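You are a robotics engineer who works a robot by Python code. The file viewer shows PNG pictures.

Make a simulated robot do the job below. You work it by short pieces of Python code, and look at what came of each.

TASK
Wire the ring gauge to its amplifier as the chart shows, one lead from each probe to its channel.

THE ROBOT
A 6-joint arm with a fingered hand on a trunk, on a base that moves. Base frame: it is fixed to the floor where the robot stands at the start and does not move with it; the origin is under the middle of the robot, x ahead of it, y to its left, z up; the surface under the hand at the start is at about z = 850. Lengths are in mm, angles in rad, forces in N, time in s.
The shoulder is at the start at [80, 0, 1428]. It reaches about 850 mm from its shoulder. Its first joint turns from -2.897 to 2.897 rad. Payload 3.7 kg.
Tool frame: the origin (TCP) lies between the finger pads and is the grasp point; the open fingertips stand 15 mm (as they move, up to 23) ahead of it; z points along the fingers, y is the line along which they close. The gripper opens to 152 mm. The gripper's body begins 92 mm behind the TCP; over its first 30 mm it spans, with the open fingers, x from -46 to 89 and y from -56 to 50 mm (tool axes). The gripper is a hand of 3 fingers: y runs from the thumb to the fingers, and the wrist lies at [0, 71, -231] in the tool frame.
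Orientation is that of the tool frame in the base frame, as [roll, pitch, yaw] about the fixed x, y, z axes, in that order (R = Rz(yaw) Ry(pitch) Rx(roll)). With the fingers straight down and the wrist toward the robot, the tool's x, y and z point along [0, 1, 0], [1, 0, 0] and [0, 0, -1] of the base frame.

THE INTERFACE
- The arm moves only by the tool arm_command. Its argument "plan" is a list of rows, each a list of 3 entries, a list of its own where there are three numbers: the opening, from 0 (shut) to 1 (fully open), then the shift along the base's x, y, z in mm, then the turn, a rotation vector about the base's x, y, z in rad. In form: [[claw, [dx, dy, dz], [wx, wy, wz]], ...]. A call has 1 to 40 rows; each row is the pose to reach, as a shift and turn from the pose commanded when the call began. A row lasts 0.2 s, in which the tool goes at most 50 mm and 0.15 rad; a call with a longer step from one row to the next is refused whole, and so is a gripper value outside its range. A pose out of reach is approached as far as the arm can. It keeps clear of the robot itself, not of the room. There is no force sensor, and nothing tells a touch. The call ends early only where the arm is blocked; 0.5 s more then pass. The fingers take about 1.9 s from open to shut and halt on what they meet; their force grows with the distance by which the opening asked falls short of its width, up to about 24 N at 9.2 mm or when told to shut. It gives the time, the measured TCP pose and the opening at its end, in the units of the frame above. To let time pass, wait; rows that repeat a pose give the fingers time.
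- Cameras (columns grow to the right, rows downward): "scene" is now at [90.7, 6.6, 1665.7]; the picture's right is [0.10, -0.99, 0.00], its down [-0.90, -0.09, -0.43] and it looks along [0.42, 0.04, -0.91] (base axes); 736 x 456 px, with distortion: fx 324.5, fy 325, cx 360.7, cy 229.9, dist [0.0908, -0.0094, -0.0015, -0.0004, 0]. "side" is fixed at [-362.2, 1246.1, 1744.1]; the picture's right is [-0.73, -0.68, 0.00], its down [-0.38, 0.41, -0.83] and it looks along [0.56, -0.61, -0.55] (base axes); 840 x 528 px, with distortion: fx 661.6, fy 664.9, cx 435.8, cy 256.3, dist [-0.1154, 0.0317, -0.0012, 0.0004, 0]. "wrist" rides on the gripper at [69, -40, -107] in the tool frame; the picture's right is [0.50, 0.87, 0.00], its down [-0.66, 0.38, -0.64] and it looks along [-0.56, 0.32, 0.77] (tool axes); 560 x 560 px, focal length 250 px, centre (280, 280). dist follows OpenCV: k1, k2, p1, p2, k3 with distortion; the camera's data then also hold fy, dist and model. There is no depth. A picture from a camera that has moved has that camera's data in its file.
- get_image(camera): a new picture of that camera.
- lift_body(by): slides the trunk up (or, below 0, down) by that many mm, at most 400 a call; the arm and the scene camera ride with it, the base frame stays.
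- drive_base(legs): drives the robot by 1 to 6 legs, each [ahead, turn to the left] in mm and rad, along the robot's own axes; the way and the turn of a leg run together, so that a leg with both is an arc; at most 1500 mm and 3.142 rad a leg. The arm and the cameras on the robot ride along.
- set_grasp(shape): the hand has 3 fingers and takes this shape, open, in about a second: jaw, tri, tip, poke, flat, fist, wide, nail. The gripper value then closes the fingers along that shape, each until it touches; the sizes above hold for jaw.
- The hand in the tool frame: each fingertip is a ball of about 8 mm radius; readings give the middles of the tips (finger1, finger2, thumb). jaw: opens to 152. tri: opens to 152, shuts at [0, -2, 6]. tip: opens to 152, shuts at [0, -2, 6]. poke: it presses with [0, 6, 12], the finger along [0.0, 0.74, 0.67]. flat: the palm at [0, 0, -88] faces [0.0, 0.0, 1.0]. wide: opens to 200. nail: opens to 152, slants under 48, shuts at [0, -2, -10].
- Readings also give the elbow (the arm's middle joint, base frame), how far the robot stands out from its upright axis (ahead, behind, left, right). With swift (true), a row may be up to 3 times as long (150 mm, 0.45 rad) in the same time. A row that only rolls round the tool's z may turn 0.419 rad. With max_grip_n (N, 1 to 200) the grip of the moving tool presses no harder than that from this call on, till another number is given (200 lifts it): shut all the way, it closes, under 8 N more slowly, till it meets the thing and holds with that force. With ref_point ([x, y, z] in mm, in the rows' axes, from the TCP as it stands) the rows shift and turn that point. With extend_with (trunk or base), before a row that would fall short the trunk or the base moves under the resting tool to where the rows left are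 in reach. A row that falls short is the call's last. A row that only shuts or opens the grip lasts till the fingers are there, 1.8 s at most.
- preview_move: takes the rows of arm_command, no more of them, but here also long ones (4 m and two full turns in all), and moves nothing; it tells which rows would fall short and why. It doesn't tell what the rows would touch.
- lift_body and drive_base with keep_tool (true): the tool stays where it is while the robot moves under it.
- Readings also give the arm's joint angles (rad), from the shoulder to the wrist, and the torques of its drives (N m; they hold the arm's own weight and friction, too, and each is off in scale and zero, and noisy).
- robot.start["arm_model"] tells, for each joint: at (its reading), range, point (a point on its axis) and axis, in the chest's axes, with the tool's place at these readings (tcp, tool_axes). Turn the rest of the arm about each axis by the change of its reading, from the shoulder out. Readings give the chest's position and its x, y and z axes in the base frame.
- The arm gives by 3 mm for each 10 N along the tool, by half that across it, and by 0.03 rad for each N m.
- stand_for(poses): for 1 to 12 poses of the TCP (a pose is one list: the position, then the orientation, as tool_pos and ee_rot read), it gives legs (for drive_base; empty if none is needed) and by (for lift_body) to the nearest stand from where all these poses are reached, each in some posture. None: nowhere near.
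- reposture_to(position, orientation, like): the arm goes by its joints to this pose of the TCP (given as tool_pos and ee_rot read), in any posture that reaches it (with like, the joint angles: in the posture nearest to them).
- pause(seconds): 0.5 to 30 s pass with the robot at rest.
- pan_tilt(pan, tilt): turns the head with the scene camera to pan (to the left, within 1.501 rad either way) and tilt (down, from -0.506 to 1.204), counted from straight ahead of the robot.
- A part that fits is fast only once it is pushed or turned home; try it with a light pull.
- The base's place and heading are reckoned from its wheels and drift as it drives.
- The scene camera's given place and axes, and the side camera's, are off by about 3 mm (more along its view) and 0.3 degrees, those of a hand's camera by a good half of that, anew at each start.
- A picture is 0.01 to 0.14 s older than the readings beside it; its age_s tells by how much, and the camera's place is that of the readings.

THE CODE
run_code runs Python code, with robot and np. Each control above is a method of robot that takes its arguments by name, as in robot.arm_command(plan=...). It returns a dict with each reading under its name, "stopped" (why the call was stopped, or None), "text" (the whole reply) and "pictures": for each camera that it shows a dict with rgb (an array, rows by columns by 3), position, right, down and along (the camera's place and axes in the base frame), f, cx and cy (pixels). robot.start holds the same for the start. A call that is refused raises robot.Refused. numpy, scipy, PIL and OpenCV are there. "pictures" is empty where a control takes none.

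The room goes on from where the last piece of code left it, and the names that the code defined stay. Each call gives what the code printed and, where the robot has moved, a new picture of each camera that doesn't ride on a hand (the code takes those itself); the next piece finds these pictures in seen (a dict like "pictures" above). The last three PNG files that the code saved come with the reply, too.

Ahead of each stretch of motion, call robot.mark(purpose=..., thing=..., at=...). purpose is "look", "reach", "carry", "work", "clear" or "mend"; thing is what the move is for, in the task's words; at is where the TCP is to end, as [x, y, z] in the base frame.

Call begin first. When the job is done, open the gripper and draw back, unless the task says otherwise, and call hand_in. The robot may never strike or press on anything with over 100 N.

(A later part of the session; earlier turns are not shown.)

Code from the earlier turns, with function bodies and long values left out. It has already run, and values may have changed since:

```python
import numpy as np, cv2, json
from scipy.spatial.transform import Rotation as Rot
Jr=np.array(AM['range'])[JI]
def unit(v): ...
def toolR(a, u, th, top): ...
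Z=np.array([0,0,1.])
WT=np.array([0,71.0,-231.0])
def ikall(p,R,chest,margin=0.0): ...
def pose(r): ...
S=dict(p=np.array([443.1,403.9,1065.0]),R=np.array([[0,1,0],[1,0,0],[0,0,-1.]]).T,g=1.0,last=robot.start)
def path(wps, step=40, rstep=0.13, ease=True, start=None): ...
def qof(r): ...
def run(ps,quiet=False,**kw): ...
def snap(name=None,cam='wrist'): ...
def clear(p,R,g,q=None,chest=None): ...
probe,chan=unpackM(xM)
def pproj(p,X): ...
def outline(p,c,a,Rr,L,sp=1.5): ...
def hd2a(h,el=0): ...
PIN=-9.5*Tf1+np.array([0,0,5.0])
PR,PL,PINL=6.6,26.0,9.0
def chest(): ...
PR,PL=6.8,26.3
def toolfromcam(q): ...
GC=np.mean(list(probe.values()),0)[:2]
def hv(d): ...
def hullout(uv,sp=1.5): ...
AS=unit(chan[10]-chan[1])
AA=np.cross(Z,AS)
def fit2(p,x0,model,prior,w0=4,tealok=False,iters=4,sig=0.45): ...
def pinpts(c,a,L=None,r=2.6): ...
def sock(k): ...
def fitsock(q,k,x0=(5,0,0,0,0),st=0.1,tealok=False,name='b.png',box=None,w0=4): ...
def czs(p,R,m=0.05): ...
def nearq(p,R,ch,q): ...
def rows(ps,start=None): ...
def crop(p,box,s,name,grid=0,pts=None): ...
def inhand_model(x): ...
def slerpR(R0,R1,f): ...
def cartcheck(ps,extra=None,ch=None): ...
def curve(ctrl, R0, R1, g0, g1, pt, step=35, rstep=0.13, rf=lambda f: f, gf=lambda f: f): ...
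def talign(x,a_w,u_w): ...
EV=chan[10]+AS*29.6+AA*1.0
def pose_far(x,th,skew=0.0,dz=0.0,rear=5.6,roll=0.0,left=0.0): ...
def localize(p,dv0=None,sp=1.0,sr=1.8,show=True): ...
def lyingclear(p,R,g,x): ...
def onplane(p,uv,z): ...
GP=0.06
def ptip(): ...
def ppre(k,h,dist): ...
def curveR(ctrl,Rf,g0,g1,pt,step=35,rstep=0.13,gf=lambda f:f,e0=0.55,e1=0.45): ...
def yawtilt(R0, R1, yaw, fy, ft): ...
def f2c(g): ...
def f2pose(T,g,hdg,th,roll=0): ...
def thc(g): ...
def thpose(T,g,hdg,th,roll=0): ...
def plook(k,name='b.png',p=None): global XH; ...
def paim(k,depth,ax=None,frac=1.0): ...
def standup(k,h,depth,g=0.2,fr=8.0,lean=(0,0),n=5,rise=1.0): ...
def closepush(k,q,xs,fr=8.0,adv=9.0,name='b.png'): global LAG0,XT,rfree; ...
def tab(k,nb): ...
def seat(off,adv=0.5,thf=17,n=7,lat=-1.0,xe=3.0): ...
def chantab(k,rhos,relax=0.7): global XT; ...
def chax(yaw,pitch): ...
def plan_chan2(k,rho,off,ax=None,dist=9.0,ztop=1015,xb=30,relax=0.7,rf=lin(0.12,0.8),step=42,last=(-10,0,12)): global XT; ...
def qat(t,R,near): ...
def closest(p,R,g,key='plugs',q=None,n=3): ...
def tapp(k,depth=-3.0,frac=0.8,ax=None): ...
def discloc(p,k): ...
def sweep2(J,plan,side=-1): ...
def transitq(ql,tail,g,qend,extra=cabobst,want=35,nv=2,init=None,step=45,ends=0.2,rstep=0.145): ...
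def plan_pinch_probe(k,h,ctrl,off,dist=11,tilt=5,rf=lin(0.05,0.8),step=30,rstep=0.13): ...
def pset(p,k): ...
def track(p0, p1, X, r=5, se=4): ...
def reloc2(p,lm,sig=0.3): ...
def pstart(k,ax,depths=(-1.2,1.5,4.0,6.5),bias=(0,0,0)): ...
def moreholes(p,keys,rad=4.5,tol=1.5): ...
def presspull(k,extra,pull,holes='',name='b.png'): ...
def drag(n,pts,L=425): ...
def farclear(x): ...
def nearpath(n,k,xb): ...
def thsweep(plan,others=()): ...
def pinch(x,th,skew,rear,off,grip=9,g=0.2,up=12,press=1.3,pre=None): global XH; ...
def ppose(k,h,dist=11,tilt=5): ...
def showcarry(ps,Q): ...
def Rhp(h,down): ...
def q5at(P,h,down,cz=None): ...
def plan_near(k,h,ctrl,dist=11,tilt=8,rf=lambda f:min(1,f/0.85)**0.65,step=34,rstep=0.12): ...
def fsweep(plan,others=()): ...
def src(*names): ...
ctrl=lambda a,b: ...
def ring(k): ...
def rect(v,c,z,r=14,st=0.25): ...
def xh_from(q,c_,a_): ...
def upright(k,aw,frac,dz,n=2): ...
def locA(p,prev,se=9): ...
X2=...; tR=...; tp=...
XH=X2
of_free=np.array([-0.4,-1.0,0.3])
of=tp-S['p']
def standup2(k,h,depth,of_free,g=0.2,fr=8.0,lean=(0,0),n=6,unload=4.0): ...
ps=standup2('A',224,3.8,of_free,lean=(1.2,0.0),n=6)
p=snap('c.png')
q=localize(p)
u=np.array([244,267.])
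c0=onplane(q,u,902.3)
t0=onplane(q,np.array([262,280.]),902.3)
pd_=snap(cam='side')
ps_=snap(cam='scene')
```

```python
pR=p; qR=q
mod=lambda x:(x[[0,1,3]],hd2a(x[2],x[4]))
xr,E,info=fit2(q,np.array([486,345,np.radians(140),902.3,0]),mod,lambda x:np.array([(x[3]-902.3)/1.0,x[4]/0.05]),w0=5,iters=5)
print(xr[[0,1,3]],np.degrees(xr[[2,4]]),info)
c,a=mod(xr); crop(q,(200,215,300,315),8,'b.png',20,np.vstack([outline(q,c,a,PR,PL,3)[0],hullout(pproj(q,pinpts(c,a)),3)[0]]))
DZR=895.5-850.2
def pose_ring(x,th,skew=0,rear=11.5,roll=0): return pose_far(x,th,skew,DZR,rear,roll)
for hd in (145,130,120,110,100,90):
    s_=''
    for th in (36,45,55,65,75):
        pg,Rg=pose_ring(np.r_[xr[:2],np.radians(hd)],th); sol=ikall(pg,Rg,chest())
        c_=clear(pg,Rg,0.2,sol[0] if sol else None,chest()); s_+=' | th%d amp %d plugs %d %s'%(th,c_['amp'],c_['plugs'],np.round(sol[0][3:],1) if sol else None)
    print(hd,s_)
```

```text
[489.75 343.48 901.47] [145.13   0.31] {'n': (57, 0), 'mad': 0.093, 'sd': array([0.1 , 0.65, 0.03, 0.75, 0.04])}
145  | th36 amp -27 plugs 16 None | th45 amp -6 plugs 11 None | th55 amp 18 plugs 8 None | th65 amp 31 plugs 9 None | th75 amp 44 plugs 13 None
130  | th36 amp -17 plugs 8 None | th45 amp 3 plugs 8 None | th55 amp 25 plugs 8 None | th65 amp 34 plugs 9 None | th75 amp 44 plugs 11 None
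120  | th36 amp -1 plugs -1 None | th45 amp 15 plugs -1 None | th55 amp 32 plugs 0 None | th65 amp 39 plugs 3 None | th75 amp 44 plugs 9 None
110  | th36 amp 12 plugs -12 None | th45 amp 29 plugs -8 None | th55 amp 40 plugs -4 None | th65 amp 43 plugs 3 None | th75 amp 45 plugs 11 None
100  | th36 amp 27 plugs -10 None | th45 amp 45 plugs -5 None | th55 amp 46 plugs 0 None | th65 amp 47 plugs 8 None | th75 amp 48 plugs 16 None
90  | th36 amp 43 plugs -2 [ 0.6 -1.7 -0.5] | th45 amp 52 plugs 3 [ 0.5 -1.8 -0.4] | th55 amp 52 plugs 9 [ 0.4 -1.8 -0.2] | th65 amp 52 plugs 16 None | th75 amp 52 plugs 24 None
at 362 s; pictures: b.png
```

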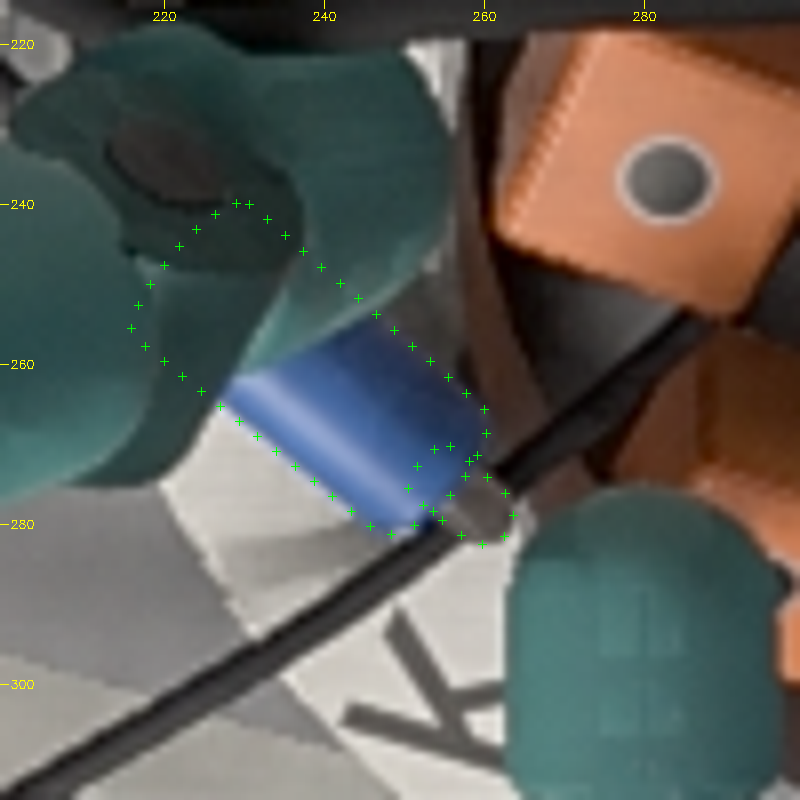

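```python
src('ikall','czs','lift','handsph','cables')
def qany(p,R,cz):
    old=Jr[4,0]; Jr[4,0]=-3; s=ikall(p,R,np.array([0,0,cz])); Jr[4,0]=old; return s
for hd,th in ((145,55),(145,70),(145,90),(130,50),(120,45),(120,36),(105,36),(90,36)):
    pg,Rg=pose_ring(np.r_[xr[:2],np.radians(hd)],th)
    print(hd,th,[(cz,[np.round(s[[2,3,4,5]],2).tolist() for s in qany(pg,Rg,cz) if s[4]<0 and s[2]>0][:1]) for cz in (1200,1280,1350,1413)])
```

```text
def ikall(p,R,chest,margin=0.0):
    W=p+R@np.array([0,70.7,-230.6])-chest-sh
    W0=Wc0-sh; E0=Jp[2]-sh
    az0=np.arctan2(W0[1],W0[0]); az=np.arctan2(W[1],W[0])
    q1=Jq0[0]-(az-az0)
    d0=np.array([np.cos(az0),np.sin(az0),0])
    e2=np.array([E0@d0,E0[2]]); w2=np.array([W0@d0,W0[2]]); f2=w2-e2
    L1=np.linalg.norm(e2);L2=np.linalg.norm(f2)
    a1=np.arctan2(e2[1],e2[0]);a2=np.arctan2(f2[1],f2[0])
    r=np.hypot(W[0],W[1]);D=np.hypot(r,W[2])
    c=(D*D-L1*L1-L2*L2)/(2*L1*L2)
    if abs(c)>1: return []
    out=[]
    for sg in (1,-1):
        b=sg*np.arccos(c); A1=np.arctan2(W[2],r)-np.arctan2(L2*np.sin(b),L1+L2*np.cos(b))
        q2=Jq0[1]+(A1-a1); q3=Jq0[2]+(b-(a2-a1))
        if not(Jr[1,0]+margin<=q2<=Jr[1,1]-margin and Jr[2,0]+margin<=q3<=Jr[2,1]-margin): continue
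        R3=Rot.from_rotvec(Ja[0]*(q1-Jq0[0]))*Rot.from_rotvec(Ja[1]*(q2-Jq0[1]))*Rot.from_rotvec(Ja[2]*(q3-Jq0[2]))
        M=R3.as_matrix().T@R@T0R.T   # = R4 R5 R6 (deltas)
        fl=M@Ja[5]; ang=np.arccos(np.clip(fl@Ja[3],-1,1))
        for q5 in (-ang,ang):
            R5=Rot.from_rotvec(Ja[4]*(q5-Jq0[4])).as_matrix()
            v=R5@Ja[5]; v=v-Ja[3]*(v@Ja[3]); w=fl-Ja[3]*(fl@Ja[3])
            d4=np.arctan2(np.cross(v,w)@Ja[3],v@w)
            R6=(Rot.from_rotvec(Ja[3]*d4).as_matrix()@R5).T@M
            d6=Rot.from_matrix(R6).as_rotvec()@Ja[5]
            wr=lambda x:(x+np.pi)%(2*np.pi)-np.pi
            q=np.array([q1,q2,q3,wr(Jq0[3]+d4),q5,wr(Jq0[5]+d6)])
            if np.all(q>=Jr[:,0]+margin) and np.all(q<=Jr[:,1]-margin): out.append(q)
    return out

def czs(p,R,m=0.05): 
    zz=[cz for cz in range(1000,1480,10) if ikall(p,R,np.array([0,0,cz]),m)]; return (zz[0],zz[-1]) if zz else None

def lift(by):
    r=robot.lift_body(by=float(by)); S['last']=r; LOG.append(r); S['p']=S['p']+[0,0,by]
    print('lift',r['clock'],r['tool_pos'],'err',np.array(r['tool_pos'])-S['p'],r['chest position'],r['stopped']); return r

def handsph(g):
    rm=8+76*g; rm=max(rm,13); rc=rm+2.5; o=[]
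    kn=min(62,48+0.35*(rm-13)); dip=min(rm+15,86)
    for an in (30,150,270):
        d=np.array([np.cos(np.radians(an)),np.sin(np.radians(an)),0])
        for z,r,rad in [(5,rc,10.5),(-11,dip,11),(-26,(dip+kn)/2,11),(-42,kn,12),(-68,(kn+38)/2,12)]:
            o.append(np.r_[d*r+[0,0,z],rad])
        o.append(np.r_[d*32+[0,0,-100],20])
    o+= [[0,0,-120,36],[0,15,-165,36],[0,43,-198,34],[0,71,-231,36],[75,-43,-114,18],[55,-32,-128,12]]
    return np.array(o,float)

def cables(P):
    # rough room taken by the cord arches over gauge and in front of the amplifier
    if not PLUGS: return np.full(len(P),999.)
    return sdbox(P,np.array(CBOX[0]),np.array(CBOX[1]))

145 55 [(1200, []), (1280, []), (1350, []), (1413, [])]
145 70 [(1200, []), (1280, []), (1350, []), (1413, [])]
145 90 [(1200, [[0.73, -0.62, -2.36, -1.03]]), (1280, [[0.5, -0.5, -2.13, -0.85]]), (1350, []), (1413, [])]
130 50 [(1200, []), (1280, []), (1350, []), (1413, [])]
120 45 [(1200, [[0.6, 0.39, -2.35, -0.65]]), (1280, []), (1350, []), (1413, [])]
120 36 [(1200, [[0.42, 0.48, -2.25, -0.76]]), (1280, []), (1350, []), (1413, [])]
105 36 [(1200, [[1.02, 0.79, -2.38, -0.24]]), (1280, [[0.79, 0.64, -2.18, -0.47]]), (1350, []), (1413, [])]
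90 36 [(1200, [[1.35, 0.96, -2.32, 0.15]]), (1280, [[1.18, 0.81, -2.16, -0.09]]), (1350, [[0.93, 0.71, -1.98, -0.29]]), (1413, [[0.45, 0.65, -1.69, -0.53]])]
at 362 s; pictures: none, as the robot has not moved
```

```python
PINT=np.array([0,9.5,5.0])
def pose_rev(c,hd,th,along=0.0,zp=859.8):
    a=hd2a(hd); R=toolR(-a,Z,th,'th'); return np.r_[c[:2],zp]+a*along-R@PINT,R
for th in (45,50,55,60,70):
    pg,Rg=pose_rev(xr,xr[2],th,0,905.1); sol=ikall(pg,Rg,chest())
    print(th,pg.round(1),{k:round(float(v),1) for k,v in clear(pg,Rg,0.2).items() if v<40},np.round(sol,2))
for P,hd in (((345,60),175),((330,40),180)):
    pg,Rg=pose_rev(np.array(P),np.radians(hd),55); print(P,np.round(ikall(pg,Rg,chest()),2))
    pg,Rg=pose_far(np.r_[P,np.radians(hd)],37,0,0,9.7); print('  normal',np.round(ikall(pg,Rg,chest()),2),czs(pg,Rg))
# front top edge
C2=np.r_[EV[:2],1009.6]; print(AA,AS,C2)
A2=-AS; U2=unit(Z-AA)
def edge2(th,h,xin=12,E=C2,A=A2,U=U2,yaw=0,lat=0):
    R=Rot.from_rotvec(-yaw*U).as_matrix()@toolR(A,U,th,'f1'); return E+A*xin+U*h+np.cross(U,A)*lat-R@PIN,R
for th in (40,30,17):
    pe,Re=edge2(th,8 if th>20 else -1.8); print(th,pe.round(),np.round(ikall(pe,Re,chest()),2),czs(pe,Re),round(clear(pe,Re,0.1)['amp'],1))
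for k in 'AKJGDF':
    s_=''
    for h in range(60,330,30):
        R=talign(np.array([0,0,8,0,0.]),-Z,hv(h)); pp=probe[k]+Z*24; sol=[s for s in ikall(pp,R,chest(),0.05) if s[4]<0]
        s_+=' %d:%s'%(h,('q5 %.1f q6 %.1f'%(sol[0][4],sol[0][5])) if sol else '-')
    print(k,s_)
```

```text
45 [492.4 341.7 915.4] {'gauge': -3.3, 'plugs': 28.7} []
50 [493.1 341.2 915. ] {'gauge': -3.1, 'plugs': 28.4} []
55 [493.8 340.7 914.6] {'gauge': -2.8, 'plugs': 28.0} []
60 [494.4 340.2 914.2] {'gauge': -2.6, 'plugs': 27.6} []
70 [495.7 339.4 913. ] {'gauge': -2.0, 'plugs': 26.6} [[-0.96  0.81  0.51 -1.06 -1.45 -1.36]]
(345, 60) [[-0.76 -0.52  1.91 -1.38 -0.83 -1.56]
 [-0.76 -0.52  1.91  1.76  0.83  1.58]]
  normal [[-0.24  0.53  0.79 -0.44 -1.96 -2.08]] (1420, 1440)
(330, 40) [[-0.56 -0.62  1.94 -1.47 -0.54 -1.53]
 [-0.56 -0.62  1.94  1.67  0.54  1.61]]
  normal [[-0.24  0.44  0.95 -0.5  -1.98 -2.2 ]] (1420, 1460)
[1. 0. 0.] [ 0. -1.  0.] [ 600.48  116.04 1009.6 ]
40 [ 587.  130. 1023.] [[ 0.06  0.43  1.55  0.41 -1.84 -0.87]] (1380, 1470) 5.5
30 [ 587.  128. 1023.] [[ 0.12  0.48  1.38  0.55 -1.81 -1.04]] (1370, 1470) 5.5
17 [ 594.  126. 1016.] [[ 0.17  0.64  0.96  0.68 -1.71 -1.34]] (1330, 1470) -1.4
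A  60:- 90:- 120:- 150:- 180:q5 -1.8 q6 -1.3 210:q5 -1.5 q6 -1.8 240:q5 -1.3 q6 -2.3 270:q5 -1.1 q6 -2.9 300:q5 -1.2 q6 2.7
K  60:- 90:- 120:- 150:- 180:q5 -1.7 q6 -1.2 210:q5 -1.5 q6 -1.7 240:q5 -1.3 q6 -2.2 270:q5 -1.1 q6 -2.8 300:q5 -1.1 q6 2.8
J  60:- 90:- 120:- 150:- 180:q5 -1.8 q6 -1.2 210:q5 -1.6 q6 -1.7 240:q5 -1.4 q6 -2.2 270:q5 -1.2 q6 -2.7 300:q5 -1.1 q6 2.9
G  60:- 90:- 120:- 150:- 180:- 210:q5 -1.8 q6 -1.7 240:q5 -1.5 q6 -2.2 270:q5 -1.3 q6 -2.7 300:-
D  60:- 90:- 120:- 150:- 180:- 210:q5 -1.7 q6 -1.9 240:q5 -1.5 q6 -2.4 270:- 300:q5 -1.3 q6 2.7
F  60:- 90:- 120:- 150:- 180:- 210:q5 -1.8 q6 -1.8 240:q5 -1.6 q6 -2.2 270:q5 -1.3 q6 -2.7 300:-
at 362 s; pictures: none, as the robot has not moved
```

```python
print(Jr)
def qfree(p,R,cz):
    old=Jr.copy(); Jr[3:,0]=-3.2; Jr[3:,1]=3.2; s=ikall(p,R,np.array([0,0,cz])); Jr[:]=old; return s
for th in (50,55,60,65,70,75):
    pg,Rg=pose_rev(xr,xr[2],th,0,905.1); print(th,czs(pg,Rg),np.round([s for s in qfree(pg,Rg,1413.7) if s[4]<0],2), (pg+Rg@WT).round())
```

```text
[[-2.86  2.86]
 [-1.15  2.16]
 [ 0.03  2.57]
 [-2.86  2.86]
 [-2.01  0.96]
 [-3.    3.  ]]
50 (1000, 1360) [] [ 327.  457. 1046.]
55 (1000, 1370) [] [ 337.  450. 1063.]
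60 (1000, 1390) [] [ 349.  441. 1079.]
65 (1000, 1410) [] [ 362.  432. 1093.]
70 (1060, 1420) [[-0.96  0.81  0.51 -1.06 -1.45 -1.36]] [ 376.  423. 1106.]
75 (1120, 1430) [[-0.92  0.78  0.62 -0.97 -1.44 -1.45]] [ 391.  412. 1117.]
at 362 s; pictures: none, as the robot has not moved
```

```python
tp,tR=toolfromcam(qR); off=tp-S['p']; print(off)
S['p']=S['p']+off
pg,Rg=pose_rev(xr,xr[2],68,-3.5,905.1)
ps=path([(S['p']+[6,4,9],slerpR(S['R'],Rg,0.2),0.2),(pg+Z*17,Rg,0.2)],step=14,rstep=0.13)
Q=cartcheck(ps); xl=np.r_[xr[:2],xr[2]]
print([round(float(lyingclear(p_-Z*45.3,R_,g_,xl)),1) for p_,R_,g_ in ps])
robot.mark(purpose='mend',thing='plug of lead A-4 lying on the ring',at=pg.tolist())
r=run(ps); p=snap('c.png'); q=localize(p); tp,tR=toolfromcam(q); off=tp-S['p']; print('off',off)
x2,E,info=fit2(q,xr,mod,lambda x:np.array([(x[3]-902.3)/1.0,x[4]/0.05]),w0=4,iters=5); print(x2[[0,1,3]],np.degrees(x2[[2,4]]),info)
c,a=mod(x2); u=pproj(q,c)[0].astype(int); crop(q,(u[0]-60,u[1]-60,u[0]+60,u[1]+60),7,'b.png',20,np.vstack([outline(q,c,a,PR,PL,3)[0],hullout(pproj(q,pinpts(c,a)),3)[0]])); None
```

```text
[ 0.56 -0.44  0.93]
rows 5 min clearance {'table': (60, 4), 'amp': (63, 4), 'gauge': (15, 4), 'plugs': (12, 0)}
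  path (471, 326, 930) (487, 332, 931) (498, 337, 930)
  q range [-0.97  0.56  0.64 -1.09 -1.5  -2.  ] [-0.84  0.77  1.21 -0.68 -1.45 -1.43]
[9.2, 6.8, 6.5, 9.6, 11.7]
t 363.8 tcp [498.1 337.6 929.3] err [-0.21  0.08 -0.99] rot mrad [-0.03  1.7   2.4 ] gap 30.2 q [-0.96  0.77  0.64 -1.09 -1.5  -1.43] chest 1412.5 stopped None
  loc [5, 6, 7] dv [-0.17  0.39 -0.14  0.46  0.12 -0.13] maxres 0.06
off [ 0.03  0.97 -0.48]
[490.   343.9  900.88] [143.82   1.43] {'n': (63, 31), 'mad': 0.094, 'sd': array([0.16, 0.27, 0.01, 0.58, 0.02])}
at 364 s; pictures: scene, side, c.png, b.png
```

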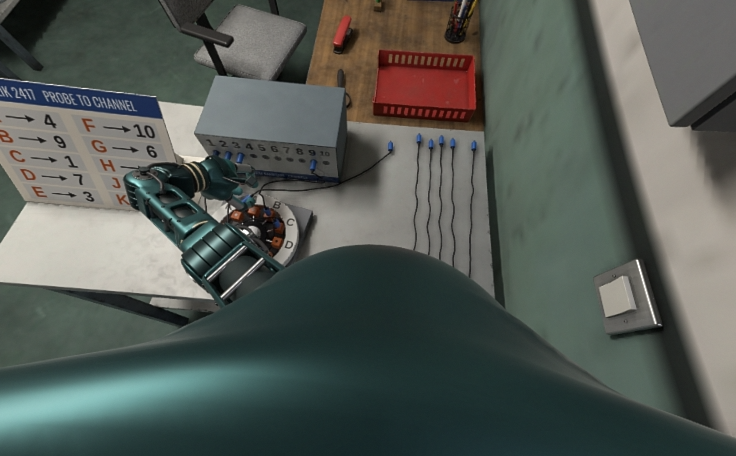

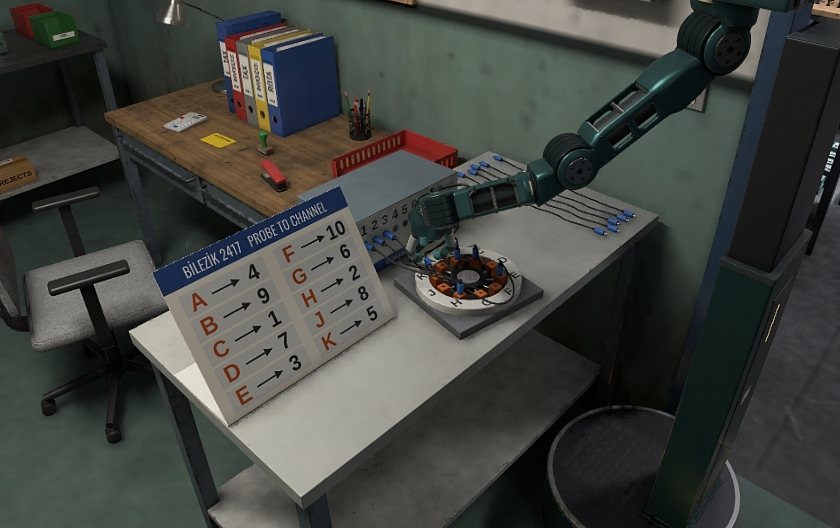

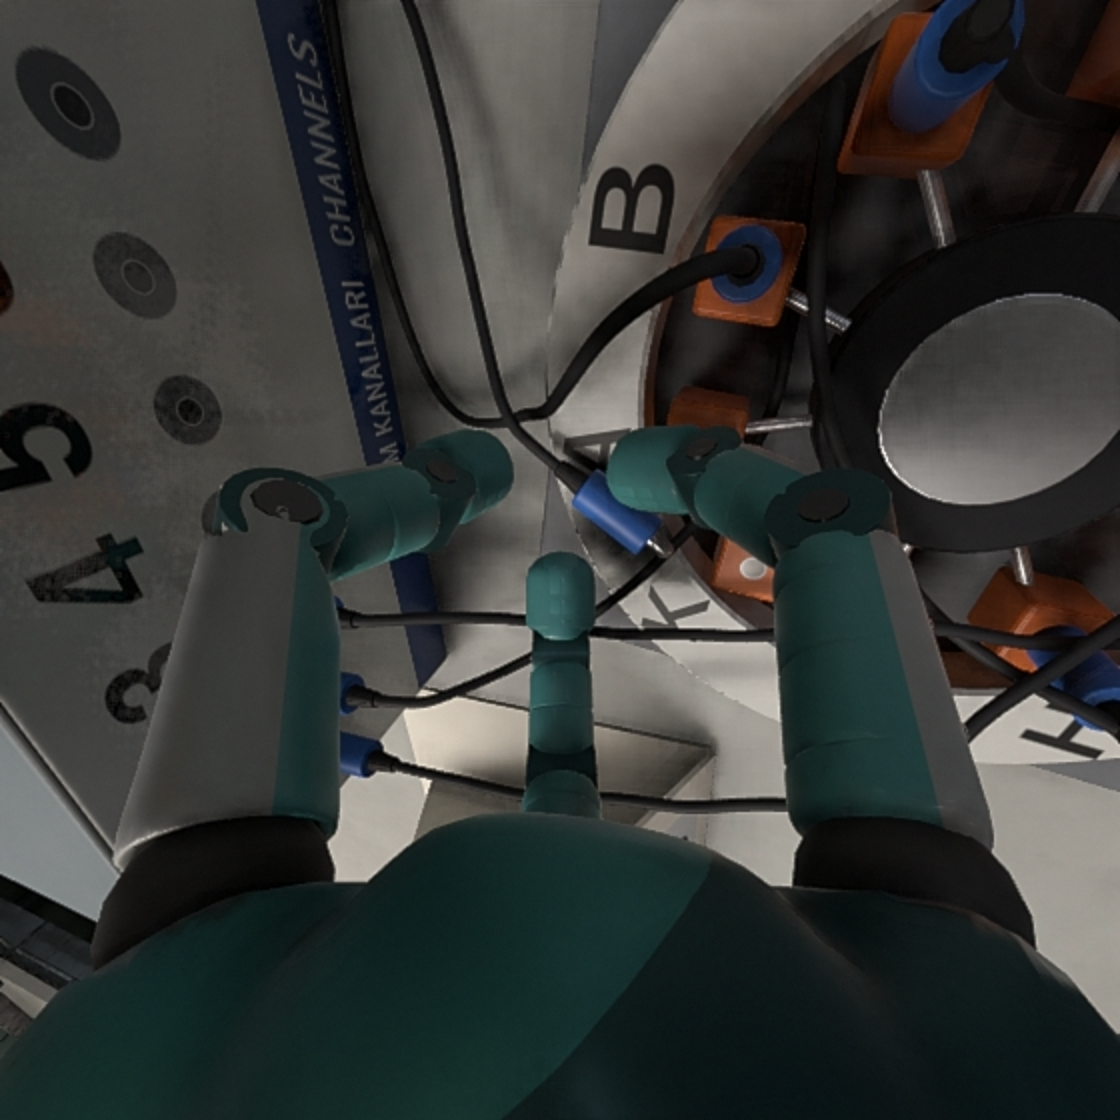

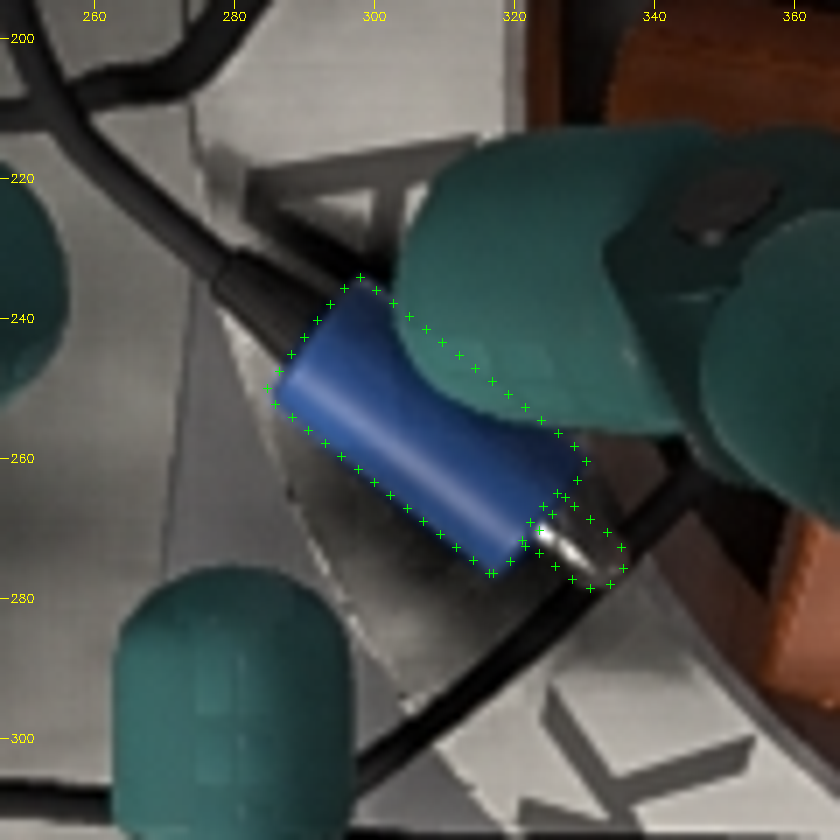

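```python
off=np.array([0,0.7,-0.6]); pg,Rg=pose_rev(x2,x2[2],68,-3.0,904.5); pc=pg-off; pl_=pc-Z*0.9
ps=[(pc+Z*8,Rg,0.2),(pc+Z*1,Rg,0.19),(pl_,Rg,0.13),(pl_,Rg,GP),(pl_,Rg,GP),(pl_+Z*3,Rg,GP),(pl_+Z*8,Rg,GP),(pl_+Z*14,Rg,GP)]
r=run(ps,max_grip_n=7); print(r['fingertips']); p=snap('c.png'); q=localize(p); tp,tR=toolfromcam(q)
x3,E,info=fit2(q,np.r_[x2[:3],x2[3]+13,0],mod,lambda x:np.array([(x[3]-914)/3.0,x[4]/0.2]),w0=5,iters=5); print(x3[[0,1,3]],np.degrees(x3[[2,4]]),info)
c,a=mod(x3); print('plug rel pinch',(c-tp-tR@PINT).round(1),tR.T@(c-tp),tR.T@a); u=pproj(q,c)[0].astype(int); crop(q,(u[0]-60,u[1]-60,u[0]+60,u[1]+60),7,'b.png',20,np.vstack([outline(q,c,a,PR,PL,3)[0],hullout(pproj(q,pinpts(c,a)),3)[0]])); None
```

```text
t 366.6 tcp [497.4 337.2 924.6] err [-0.62 -0.13 -1.79] rot mrad [ 0.81  1.11 -0.81] gap 14.0 q [-0.96  0.81  0.54 -1.08 -1.49 -1.36] chest 1414.3 stopped None
[[11.6, 5.3, 5.0], [-13.7, 8.0, 5.3], [0.1, -9.5, 2.9]]
  loc [4, 5, 6] dv [ 0.55 -0.01  0.48  0.7  -0.4  -0.52] maxres 0.09
[493.39 344.3  910.8 ] [149.3    9.19] {'n': (34, 0), 'mad': 0.105, 'sd': array([0.36, 0.55, 0.02, 1.11, 0.03])}
plug rel pinch [ 0.3  2.  -7.1] [-1.76 13.05 11.28] [ 0.09  0.85 -0.51]
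at 367 s; pictures: scene, side, c.png, b.png
```

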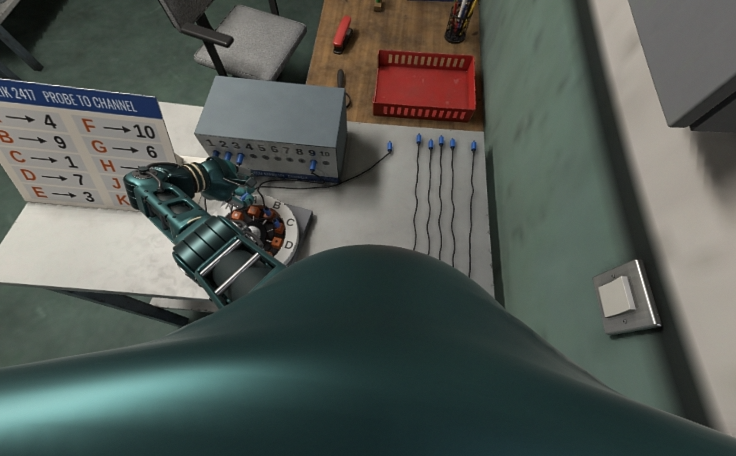

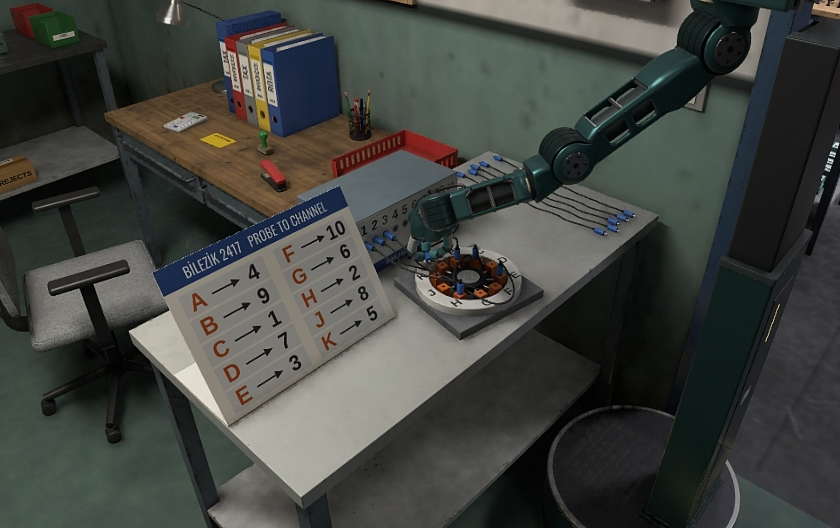

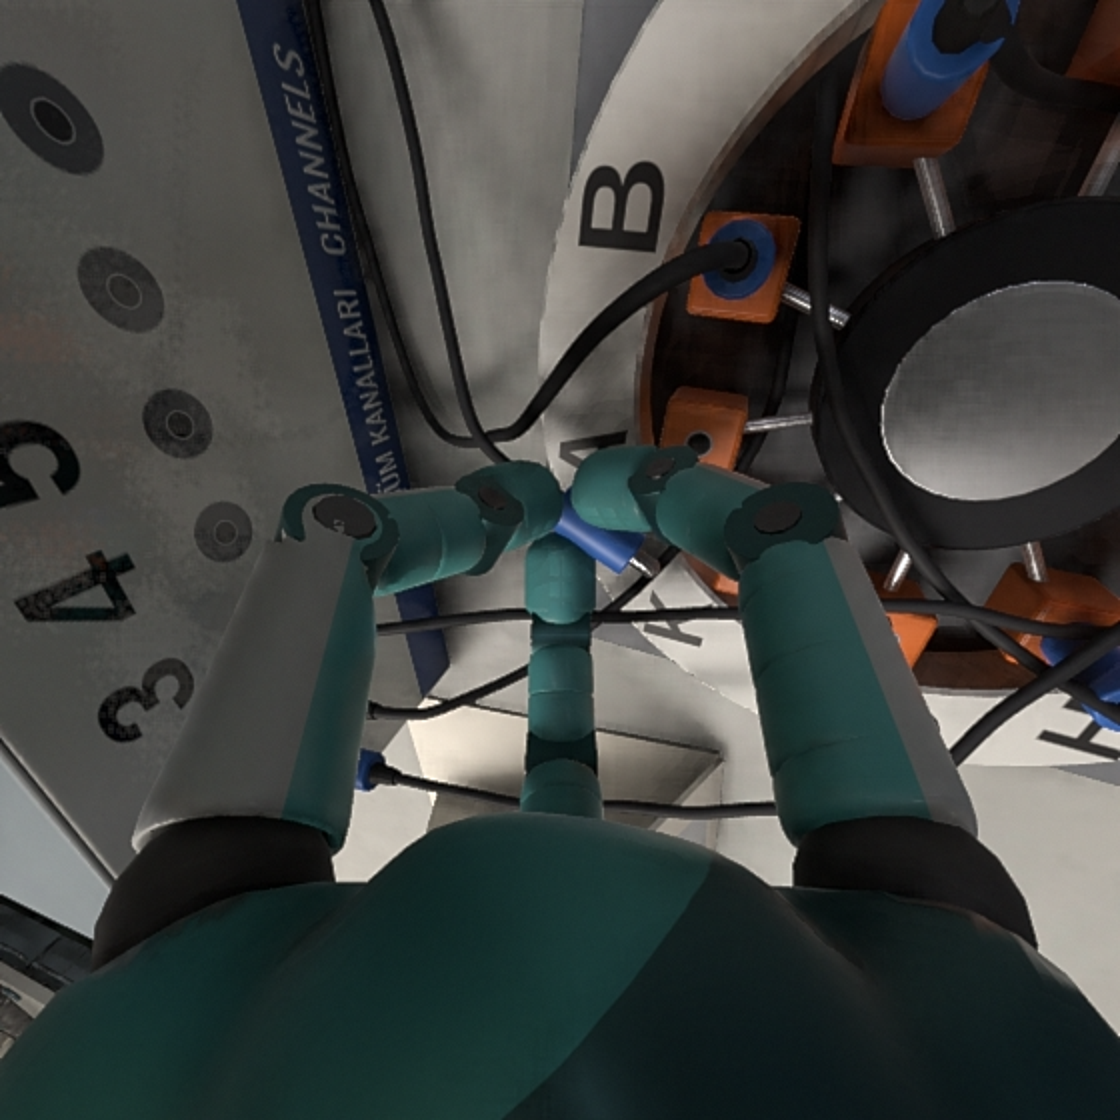

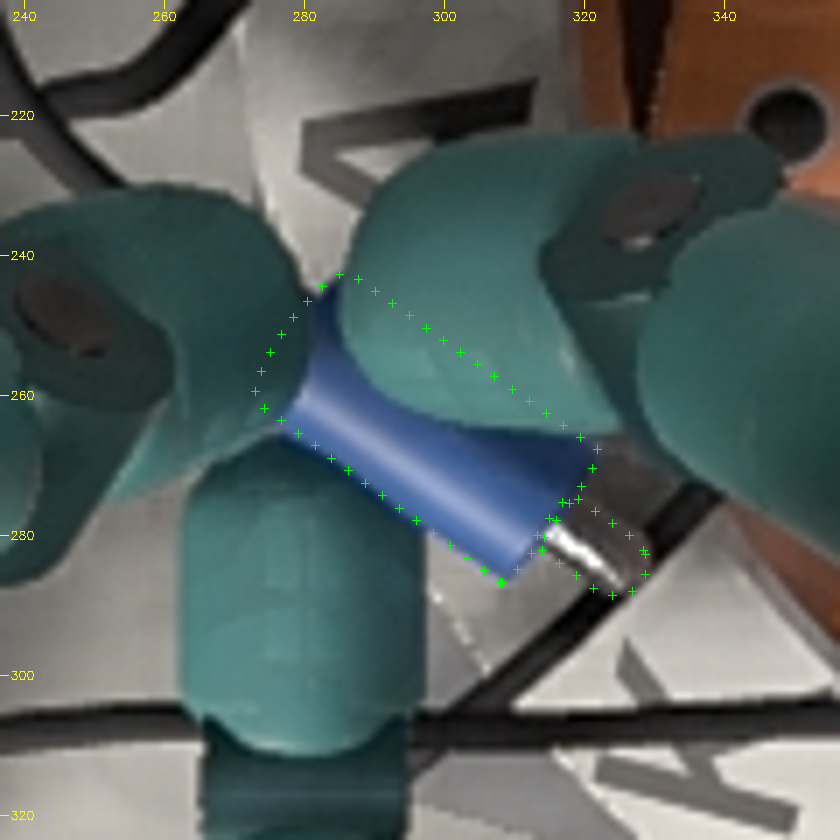

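```python
off=tp-S['p']; print(off); S['p']=S['p']+np.array([off[0],off[1],off[2]])*0.8
pin0=S['p']+S['R']@PINT
pd1,Rd1=pose_rev(np.array([338,42.]),np.radians(192),62,-3,864.5); pin1=pd1+Rd1@PINT
ps=curve([pin0,pin0+[0,-5,75],np.array([470,225,1030.]),np.array([375,95,960.]),pin1+[0,0,40],pin1],S['R'],Rd1,GP,GP,PINT,step=32,rstep=0.12,rf=lambda f:f**1.2)
Q=cartcheck(ps)
for (p_,R_,g_),q_ in zip(ps,Q):
    w=p_+R_@PINT; print(w.round(),'to corner %d'%np.linalg.norm(w-[597,113,853]),'r %d'%np.linalg.norm(w[:2]-GC[:2]),q_.round(2))
for hd in (185,192,200):
  for sk in (0,6):
    pg,Rg=pose_far(np.r_[338,42,np.radians(hd)],37,sk,0,9.7); print(hd,sk,np.round(ikall(pg,Rg,chest()),2),czs(pg,Rg,0.03))
```

```text
[ 0.71  0.87 -0.27]
no ik at row 13 [347.82  44.89 883.63]
joint step 14 2.1149693221041943
rows 15 min clearance {'table': (5, 14), 'amp': (66, 0), 'gauge': (29, 0), 'plugs': (35, 0)}
  path (498, 334, 942) (486, 295, 982) (464, 242, 994) (437, 189, 988) (409, 140, 971) (381, 94, 945) (356, 56, 908) (346, 43, 873)
  q range [-0.96 -0.57  0.74 -2.74 -1.58 -2.45] [-0.09  0.74  2.21 -0.62  0.29 -0.44]
[492. 339. 934.] to corner 261 r 99 [-0.96  0.74  0.74 -1.09 -1.53 -1.49]
[488. 323. 959.] to corner 259 r 92 [-0.95  0.62  1.07 -1.09 -1.57 -1.7 ]
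[480. 299. 975.] to corner 251 r 85 [-0.94  0.51  1.33 -1.08 -1.58 -1.86]
[470. 272. 983.] to corner 241 r 84 [-0.92  0.4   1.54 -1.07 -1.57 -1.98]
[458. 245. 986.] to corner 233 r 91 [-0.9   0.3   1.71 -1.04 -1.54 -2.07]
[445. 218. 984.] to corner 226 r 106 [-0.88  0.19  1.85 -1.01 -1.5  -2.13]
[431. 192. 980.] to corner 222 r 126 [-0.85  0.09  1.97 -0.98 -1.45 -2.18]
[418. 166. 972.] to corner 221 r 148 [-0.82 -0.02  2.07 -0.94 -1.38 -2.21]
[403. 141. 963.] to corner 224 r 171 [-0.79 -0.13  2.14 -0.9  -1.29 -2.23]
[389. 118. 951.] to corner 229 r 195 [-0.74 -0.24  2.19 -0.87 -1.17 -2.24]
[375.  95. 937.] to corner 237 r 218 [-0.67 -0.35  2.21 -0.82 -1.02 -2.25]
[362.  74. 920.] to corner 247 r 240 [-0.56 -0.46  2.2  -0.76 -0.82 -2.29]
[350.  56. 899.] to corner 257 r 261 [-0.4  -0.54  2.16 -0.62 -0.56 -2.45]
[342.  44. 875.] to corner 265 r 274 [-0.4  -0.54  2.16 -0.62 -0.56 -2.45]
[341.  43. 864.] to corner 265 r 275 [-0.09 -0.57  2.03 -2.74  0.29 -0.44]
185 0 [[-0.27  0.46  0.9  -0.53 -1.94 -2.24]] (1410, 1460)
185 6 [[-0.32  0.45  0.93 -0.56 -1.92 -2.3 ]] (1400, 1460)
192 0 [[-0.32  0.44  0.94 -0.57 -1.91 -2.31]] (1400, 1460)
192 6 [[-0.36  0.42  0.97 -0.6  -1.89 -2.38]] (1400, 1470)
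200 0 [[-0.38  0.42  0.99 -0.61 -1.88 -2.4 ]] (1390, 1470)
200 6 [[-0.42  0.39  1.03 -0.64 -1.86 -2.46]] (1390, 1470)
at 367 s; pictures: none, as the robot has not moved
```

```python
pd1,Rd1=pose_rev(np.array([340,45.]),np.radians(194),78,-3,865.0); pin1=pd1+Rd1@PINT
ps=curve([pin0,pin0+[0,-5,70],np.array([465,230,1020.]),np.array([370,105,955.]),pin1+[0,0,35],pin1],S['R'],Rd1,GP,GP,PINT,step=32,rstep=0.12,rf=lambda f:f**1.3)
Q=cartcheck(ps); print(Q[-5:].round(2))
ok=np.abs(np.diff(Q,axis=0)).max()<0.3 and Q[:,4].max()<-0.35
print(ok)
if ok:
    robot.mark(purpose='mend',thing='plug of lead A-4, to the open table',at=pd1.tolist())
    r=run(ps); print(r['fingertips']); p=snap('c.png')
```

```text
no ik at row 12 [351.55  48.59 880.44]
joint step 13 5.793920005076947
rows 14 min clearance {'table': (5, 13), 'amp': (66, 0), 'gauge': (29, 0), 'plugs': (33, 1)}
  path (497, 334, 943) (482, 289, 981) (455, 233, 987) (426, 178, 976) (397, 126, 955) (369, 80, 923) (351, 48, 880)
  q range [-0.96 -0.41  0.75 -1.08 -1.6  -2.82] [-0.12  0.74  2.21  0.13 -0.78  2.97]
[[-0.6  -0.23  2.2  -0.62 -1.2  -2.46]
 [-0.49 -0.33  2.21 -0.49 -1.05 -2.58]
 [-0.33 -0.4   2.19 -0.28 -0.89 -2.82]
 [-0.33 -0.4   2.19 -0.28 -0.89 -2.82]
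 [-0.12 -0.41  2.1   0.13 -0.78  2.97]]
False
at 367 s; pictures: none, as the robot has not moved
```

```python
for P in ((340,45),(340,85),(350,100)):
  for hd in (175,185,195):
    s_=''
    for th in (58,65,72,80):
        pg,Rg=pose_rev(np.array(P,float),np.radians(hd),th,-3,865); s=[x for x in qfree(pg,Rg,1414) if x[4]<0]
        s_+=' | %d %s'%(th,np.round(s[0][3:],2) if s else None)
    pg,Rg=pose_far(np.r_[P,np.radians(hd)],37,5,0,9.7); print(P,hd,s_,'normal',czs(pg,Rg,0.03),round(clear(pg,Rg,0.2)['gauge']))
```

```text
(340, 45) 175  | 58 [-1.25 -0.7  -1.73] | 65 [-0.91 -0.68 -2.09] | 72 [-0.61 -0.76 -2.4 ] | 80 [-0.39 -0.92 -2.63] normal (1410, 1450) 90
(340, 45) 185  | 58 [-0.99 -0.28 -2.09] | 65 [-0.45 -0.42 -2.64] | 72 [-0.24 -0.62 -2.86] | 80 [-0.14 -0.84 -2.96] normal (1400, 1460) 83
(340, 45) 195  | 58 [ 1.02 -0.29  2.06] | 65 [ 0.47 -0.43  2.61] | 72 [ 0.25 -0.62  2.84] | 80 [ 0.15 -0.85  2.95] normal (1390, 1470) 78
(340, 85) 175  | 58 [-1.26 -0.94 -1.67] | 65 [-1.01 -0.9  -1.93] | 72 [-0.77 -0.93 -2.18] | 80 [-0.54 -1.03 -2.42] normal (1410, 1440) 51
(340, 85) 185  | 58 [-1.21 -0.6  -1.8 ] | 65 [-0.83 -0.63 -2.19] | 72 [-0.54 -0.74 -2.49] | 80 [-0.34 -0.91 -2.69] normal (1410, 1440) 44
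(340, 85) 195  | 58 [-0.72 -0.22 -2.39] | 65 [-0.28 -0.41 -2.83] | 72 [-0.15 -0.62 -2.96] | 80 [-0.09 -0.85 -3.03] normal (1400, 1450) 39
(350, 100) 175  | 58 [-1.24 -0.97 -1.69] | 65 [-1.01 -0.94 -1.94] | 72 [-0.78 -0.97 -2.17] | 80 [-0.56 -1.06 -2.39] normal (1400, 1420) 34
(350, 100) 185  | 58 [-1.19 -0.65 -1.81] | 65 [-0.85 -0.68 -2.17] | 72 [-0.58 -0.78 -2.44] | 80 [-0.38 -0.94 -2.64] normal (1400, 1430) 28
(350, 100) 195  | 58 [-0.86 -0.29 -2.23] | 65 [-0.42 -0.45 -2.68] | 72 [-0.24 -0.65 -2.86] | 80 [-0.14 -0.87 -2.96] normal (1390, 1430) 23
at 367 s; pictures: none, as the robot has not moved
```

```python
pd1,Rd1=pose_rev(np.array([340,75.]),np.radians(182),72,-3,864.5); pin1=pd1+Rd1@PINT
ps=curve([pin0,pin0+[0,-5,70],np.array([468,230,1020.]),np.array([380,120,955.]),pin1+[0,0,35],pin1],S['R'],Rd1,GP,GP,PINT,step=32,rstep=0.12,rf=lambda f:f**1.2)
Q=cartcheck(ps); print(Q[-4:].round(2))
ok=np.abs(np.diff(Q,axis=0)).max()<0.3 and Q[:,4].max()<-0.35
print(ok)
if ok:
    robot.mark(purpose='mend',thing='plug of lead A-4, to the open table',at=pd1.tolist())
    r=run(ps); print(r['fingertips']); p=snap('c.png')
```

```text
rows 13 min clearance {'table': (4, 12), 'amp': (66, 0), 'gauge': (30, 0), 'plugs': (33, 1)}
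  path (497, 334, 943) (482, 289, 981) (456, 232, 986) (425, 179, 973) (393, 131, 948) (363, 90, 910) (350, 75, 872)
  q range [-0.96 -0.44  0.75 -1.08 -1.6  -2.44] [-0.49  0.74  2.15 -0.58 -0.75 -1.5 ]
[[-0.71 -0.25  2.15 -0.8  -1.22 -2.24]
 [-0.64 -0.35  2.15 -0.74 -1.06 -2.27]
 [-0.54 -0.43  2.1  -0.65 -0.85 -2.36]
 [-0.49 -0.44  2.06 -0.58 -0.75 -2.44]]
False
at 367 s; pictures: none, as the robot has not moved
```

```python
robot.mark(purpose='mend',thing='plug of lead A-4, to the open table',at=pd1.tolist())
r=run(ps); print(r['fingertips']); p=snap('c.png')
```

```text
t 369.6 tcp [356.   81.3 895.5] err [ 5.52  5.93 23.31] rot mrad [  2.84 -14.47 -92.13] gap 13.9 q [-0.58 -0.4   2.12 -0.69 -0.92 -2.31] chest 1414.3 stopped None
[[11.6, 5.3, 5.0], [-13.7, 8.0, 5.3], [-0.5, -7.6, 3.3]]
at 370 s; pictures: scene, side, c.png
```

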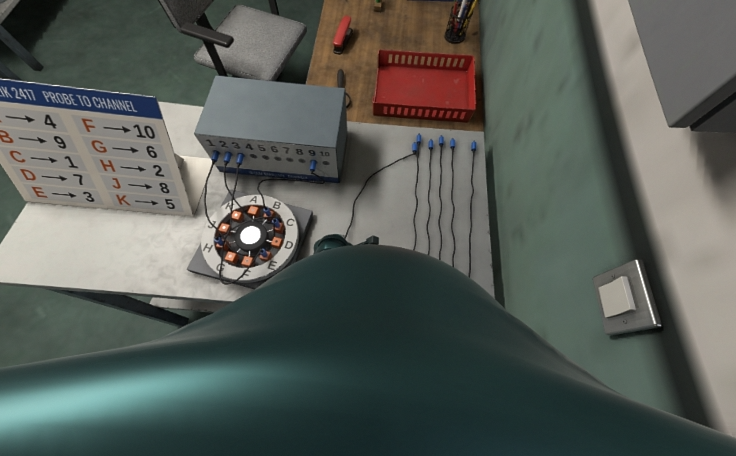

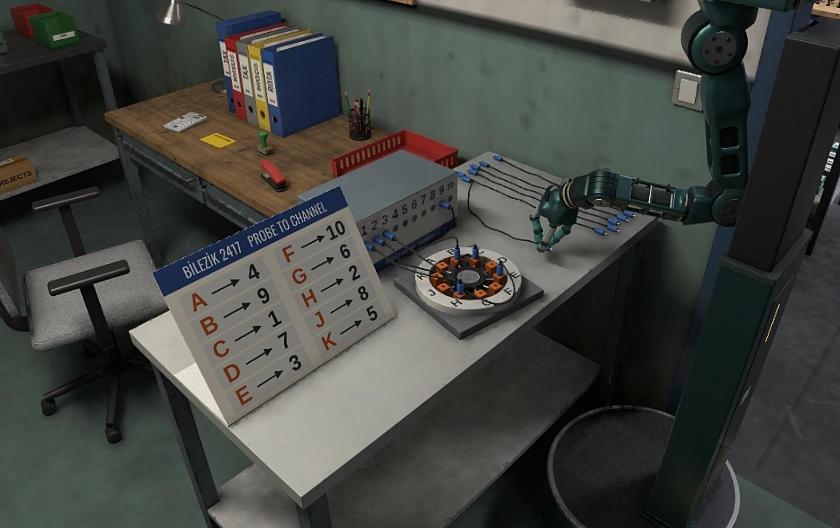

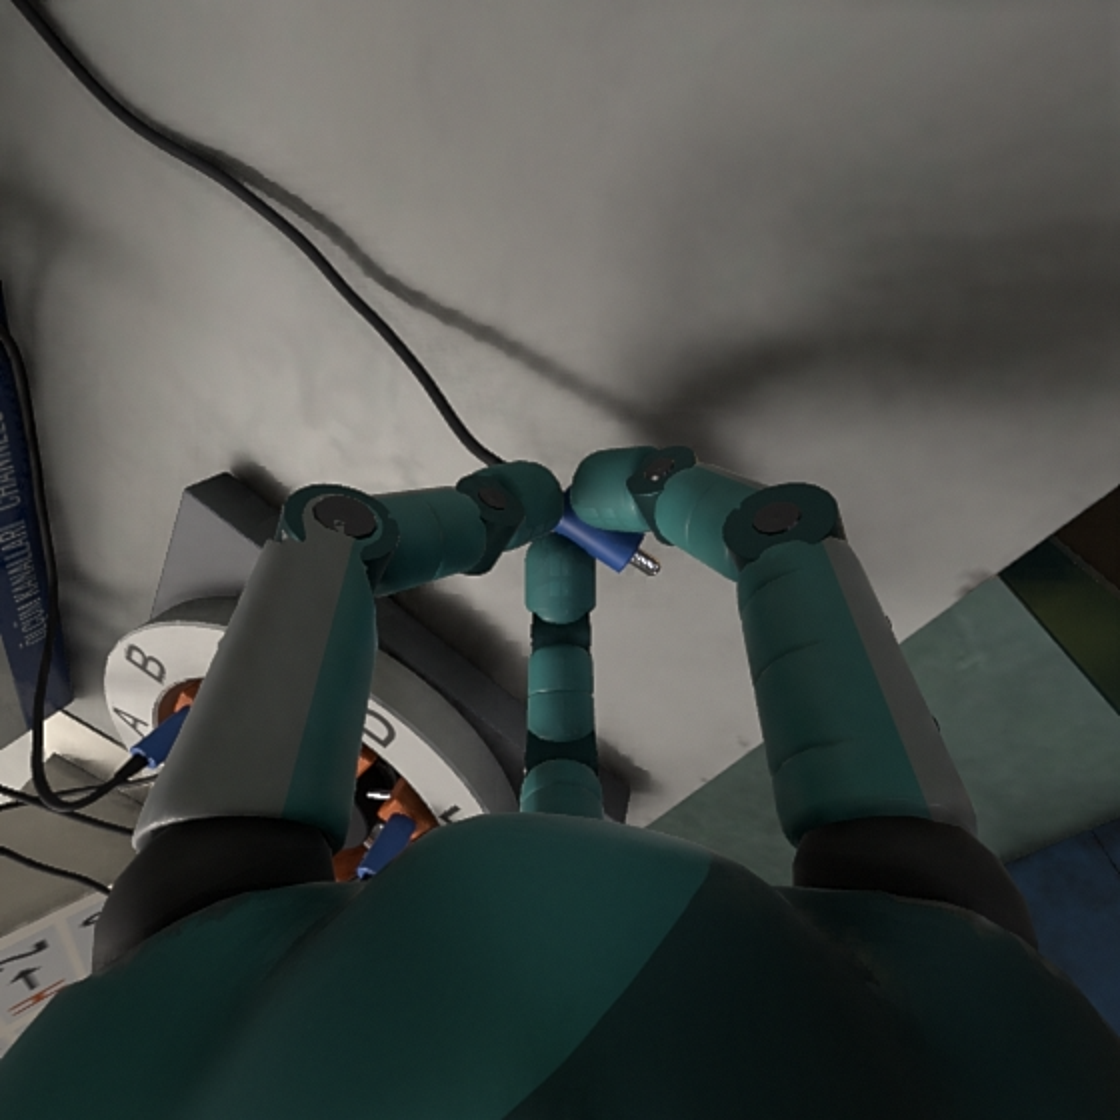

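```python
print(r['text']); 
for i in (-3,-2,-1): print(ps[i][0],Rot.from_matrix(ps[i][1]@pose(r)[1].T).as_rotvec())
ps_=snap(cam='scene'); crop(ps_,(330,120,490,260),6,'a.png',20); None
```

```text
clock: 369.6
tool_pos: [356.0, 81.3, 895.5]
ee_rot: [-2.813, 0.003, -1.628]
finger_gap: 13.9
shape: jaw
fingertips: [[11.6, 5.3, 5.0], [-13.7, 8.0, 5.3], [-0.5, -7.6, 3.3]]
joint angles: [-0.585, -0.403, 0.0, 2.122, -0.695, -0.923, -2.306]
joint torques: [-0.56, 2.04, 1.02, 7.33, -0.66, 0.34, 0.24]
elbow: [-5.4, -58.0, 1085.9]
out of reach, approached as far as the arm can: row 12 (row 12: the arm would meet the robot's body; short by 13.0 mm and 0.035 rad)
joints allow a turn about the tool's z of: [1.571, 0.0]
trunk travel left (down, up): [-775.0, 65.0]
robot x, y, heading: [-1.6, -0.0, -0.003]
stands out: [401.0, 268.0, 304.0, 304.0]
chest position: [0.3, -1.0, 1414.3]
chest axes: [[1.0, 0.0, 0.0], [0.0, 1.0, -0.0001], [0.0, 0.0001, 1.0]]
head pan, tilt: [0.105, 1.131]
[363.36  90.67 910.77] [-0.01 -0.   -0.05]
[352.13  77.04 884.8 ] [-0.    0.01  0.04]
[350.48  75.37 872.19] [-0.    0.01  0.09]
at 370 s; pictures: a.png
```

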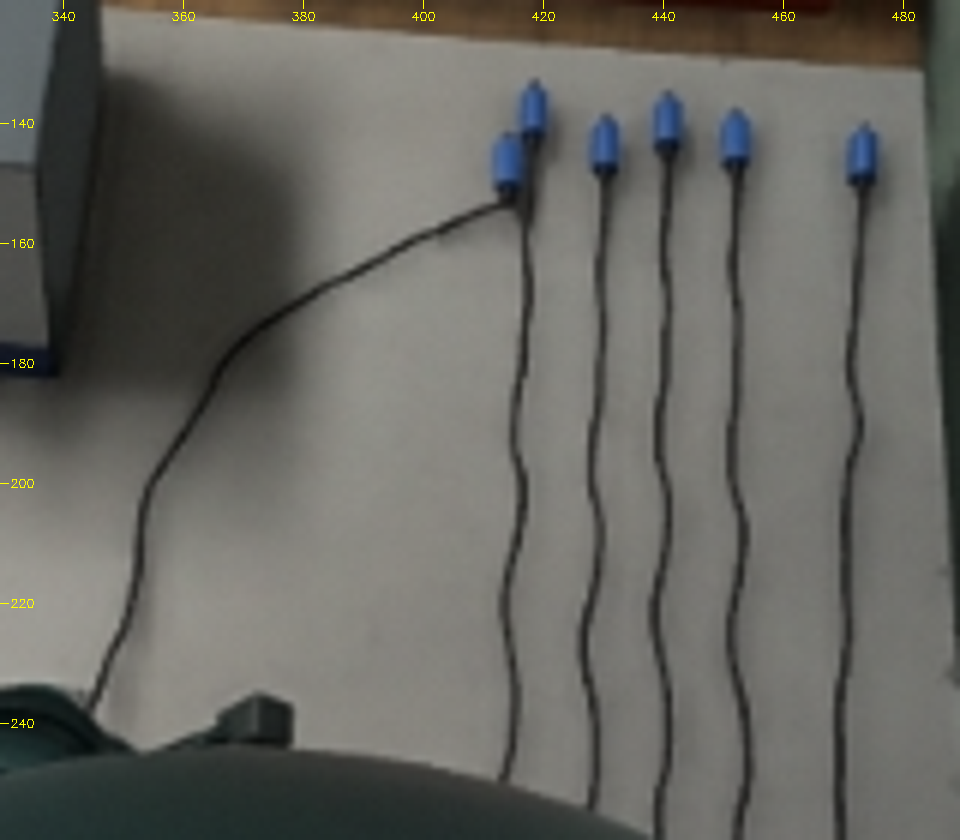

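```python
f=0.586; S['p']=ps[-3][0]+(ps[-2][0]-ps[-3][0])*f; S['R']=slerpR(ps[-3][1],ps[-2][1],f); print(S['p']-pose(r)[0],Rot.from_matrix(S['R']@pose(r)[1].T).as_rotvec())
pd1,Rd1=pose_rev(np.array([350,78.]),np.radians(178),84,-3,865.0)
ps2=path([(pd1+Z*8,Rd1,GP),(pd1,Rd1,GP)],step=16,rstep=0.12,ease=False)
Q=cartcheck(ps2); print(Q.round(2)); print(robot.preview_move(plan=rows(ps2))['text'])
```

```text
[0.78 1.38 0.05] [-0.01  0.01  0.  ]
rows 3 min clearance {'table': (4, 2), 'gauge': (75, 2)}
  path (358, 80, 888) (361, 77, 870)
  q range [-0.5  -0.35  2.04 -0.53 -1.05 -2.63] [-0.41 -0.28  2.11 -0.36 -0.98 -2.48]
[[-0.5  -0.35  2.11 -0.53 -0.98 -2.48]
 [-0.43 -0.29  2.08 -0.4  -1.05 -2.61]
 [-0.41 -0.28  2.04 -0.36 -1.04 -2.63]]
every row is in reach
fingertips at the last pose, as now bent (base frame): [[356.0, 66.0, 866.0], [355.0, 90.0, 866.0], [370.0, 76.0, 869.0]]
at 370 s; pictures: scene, side
```

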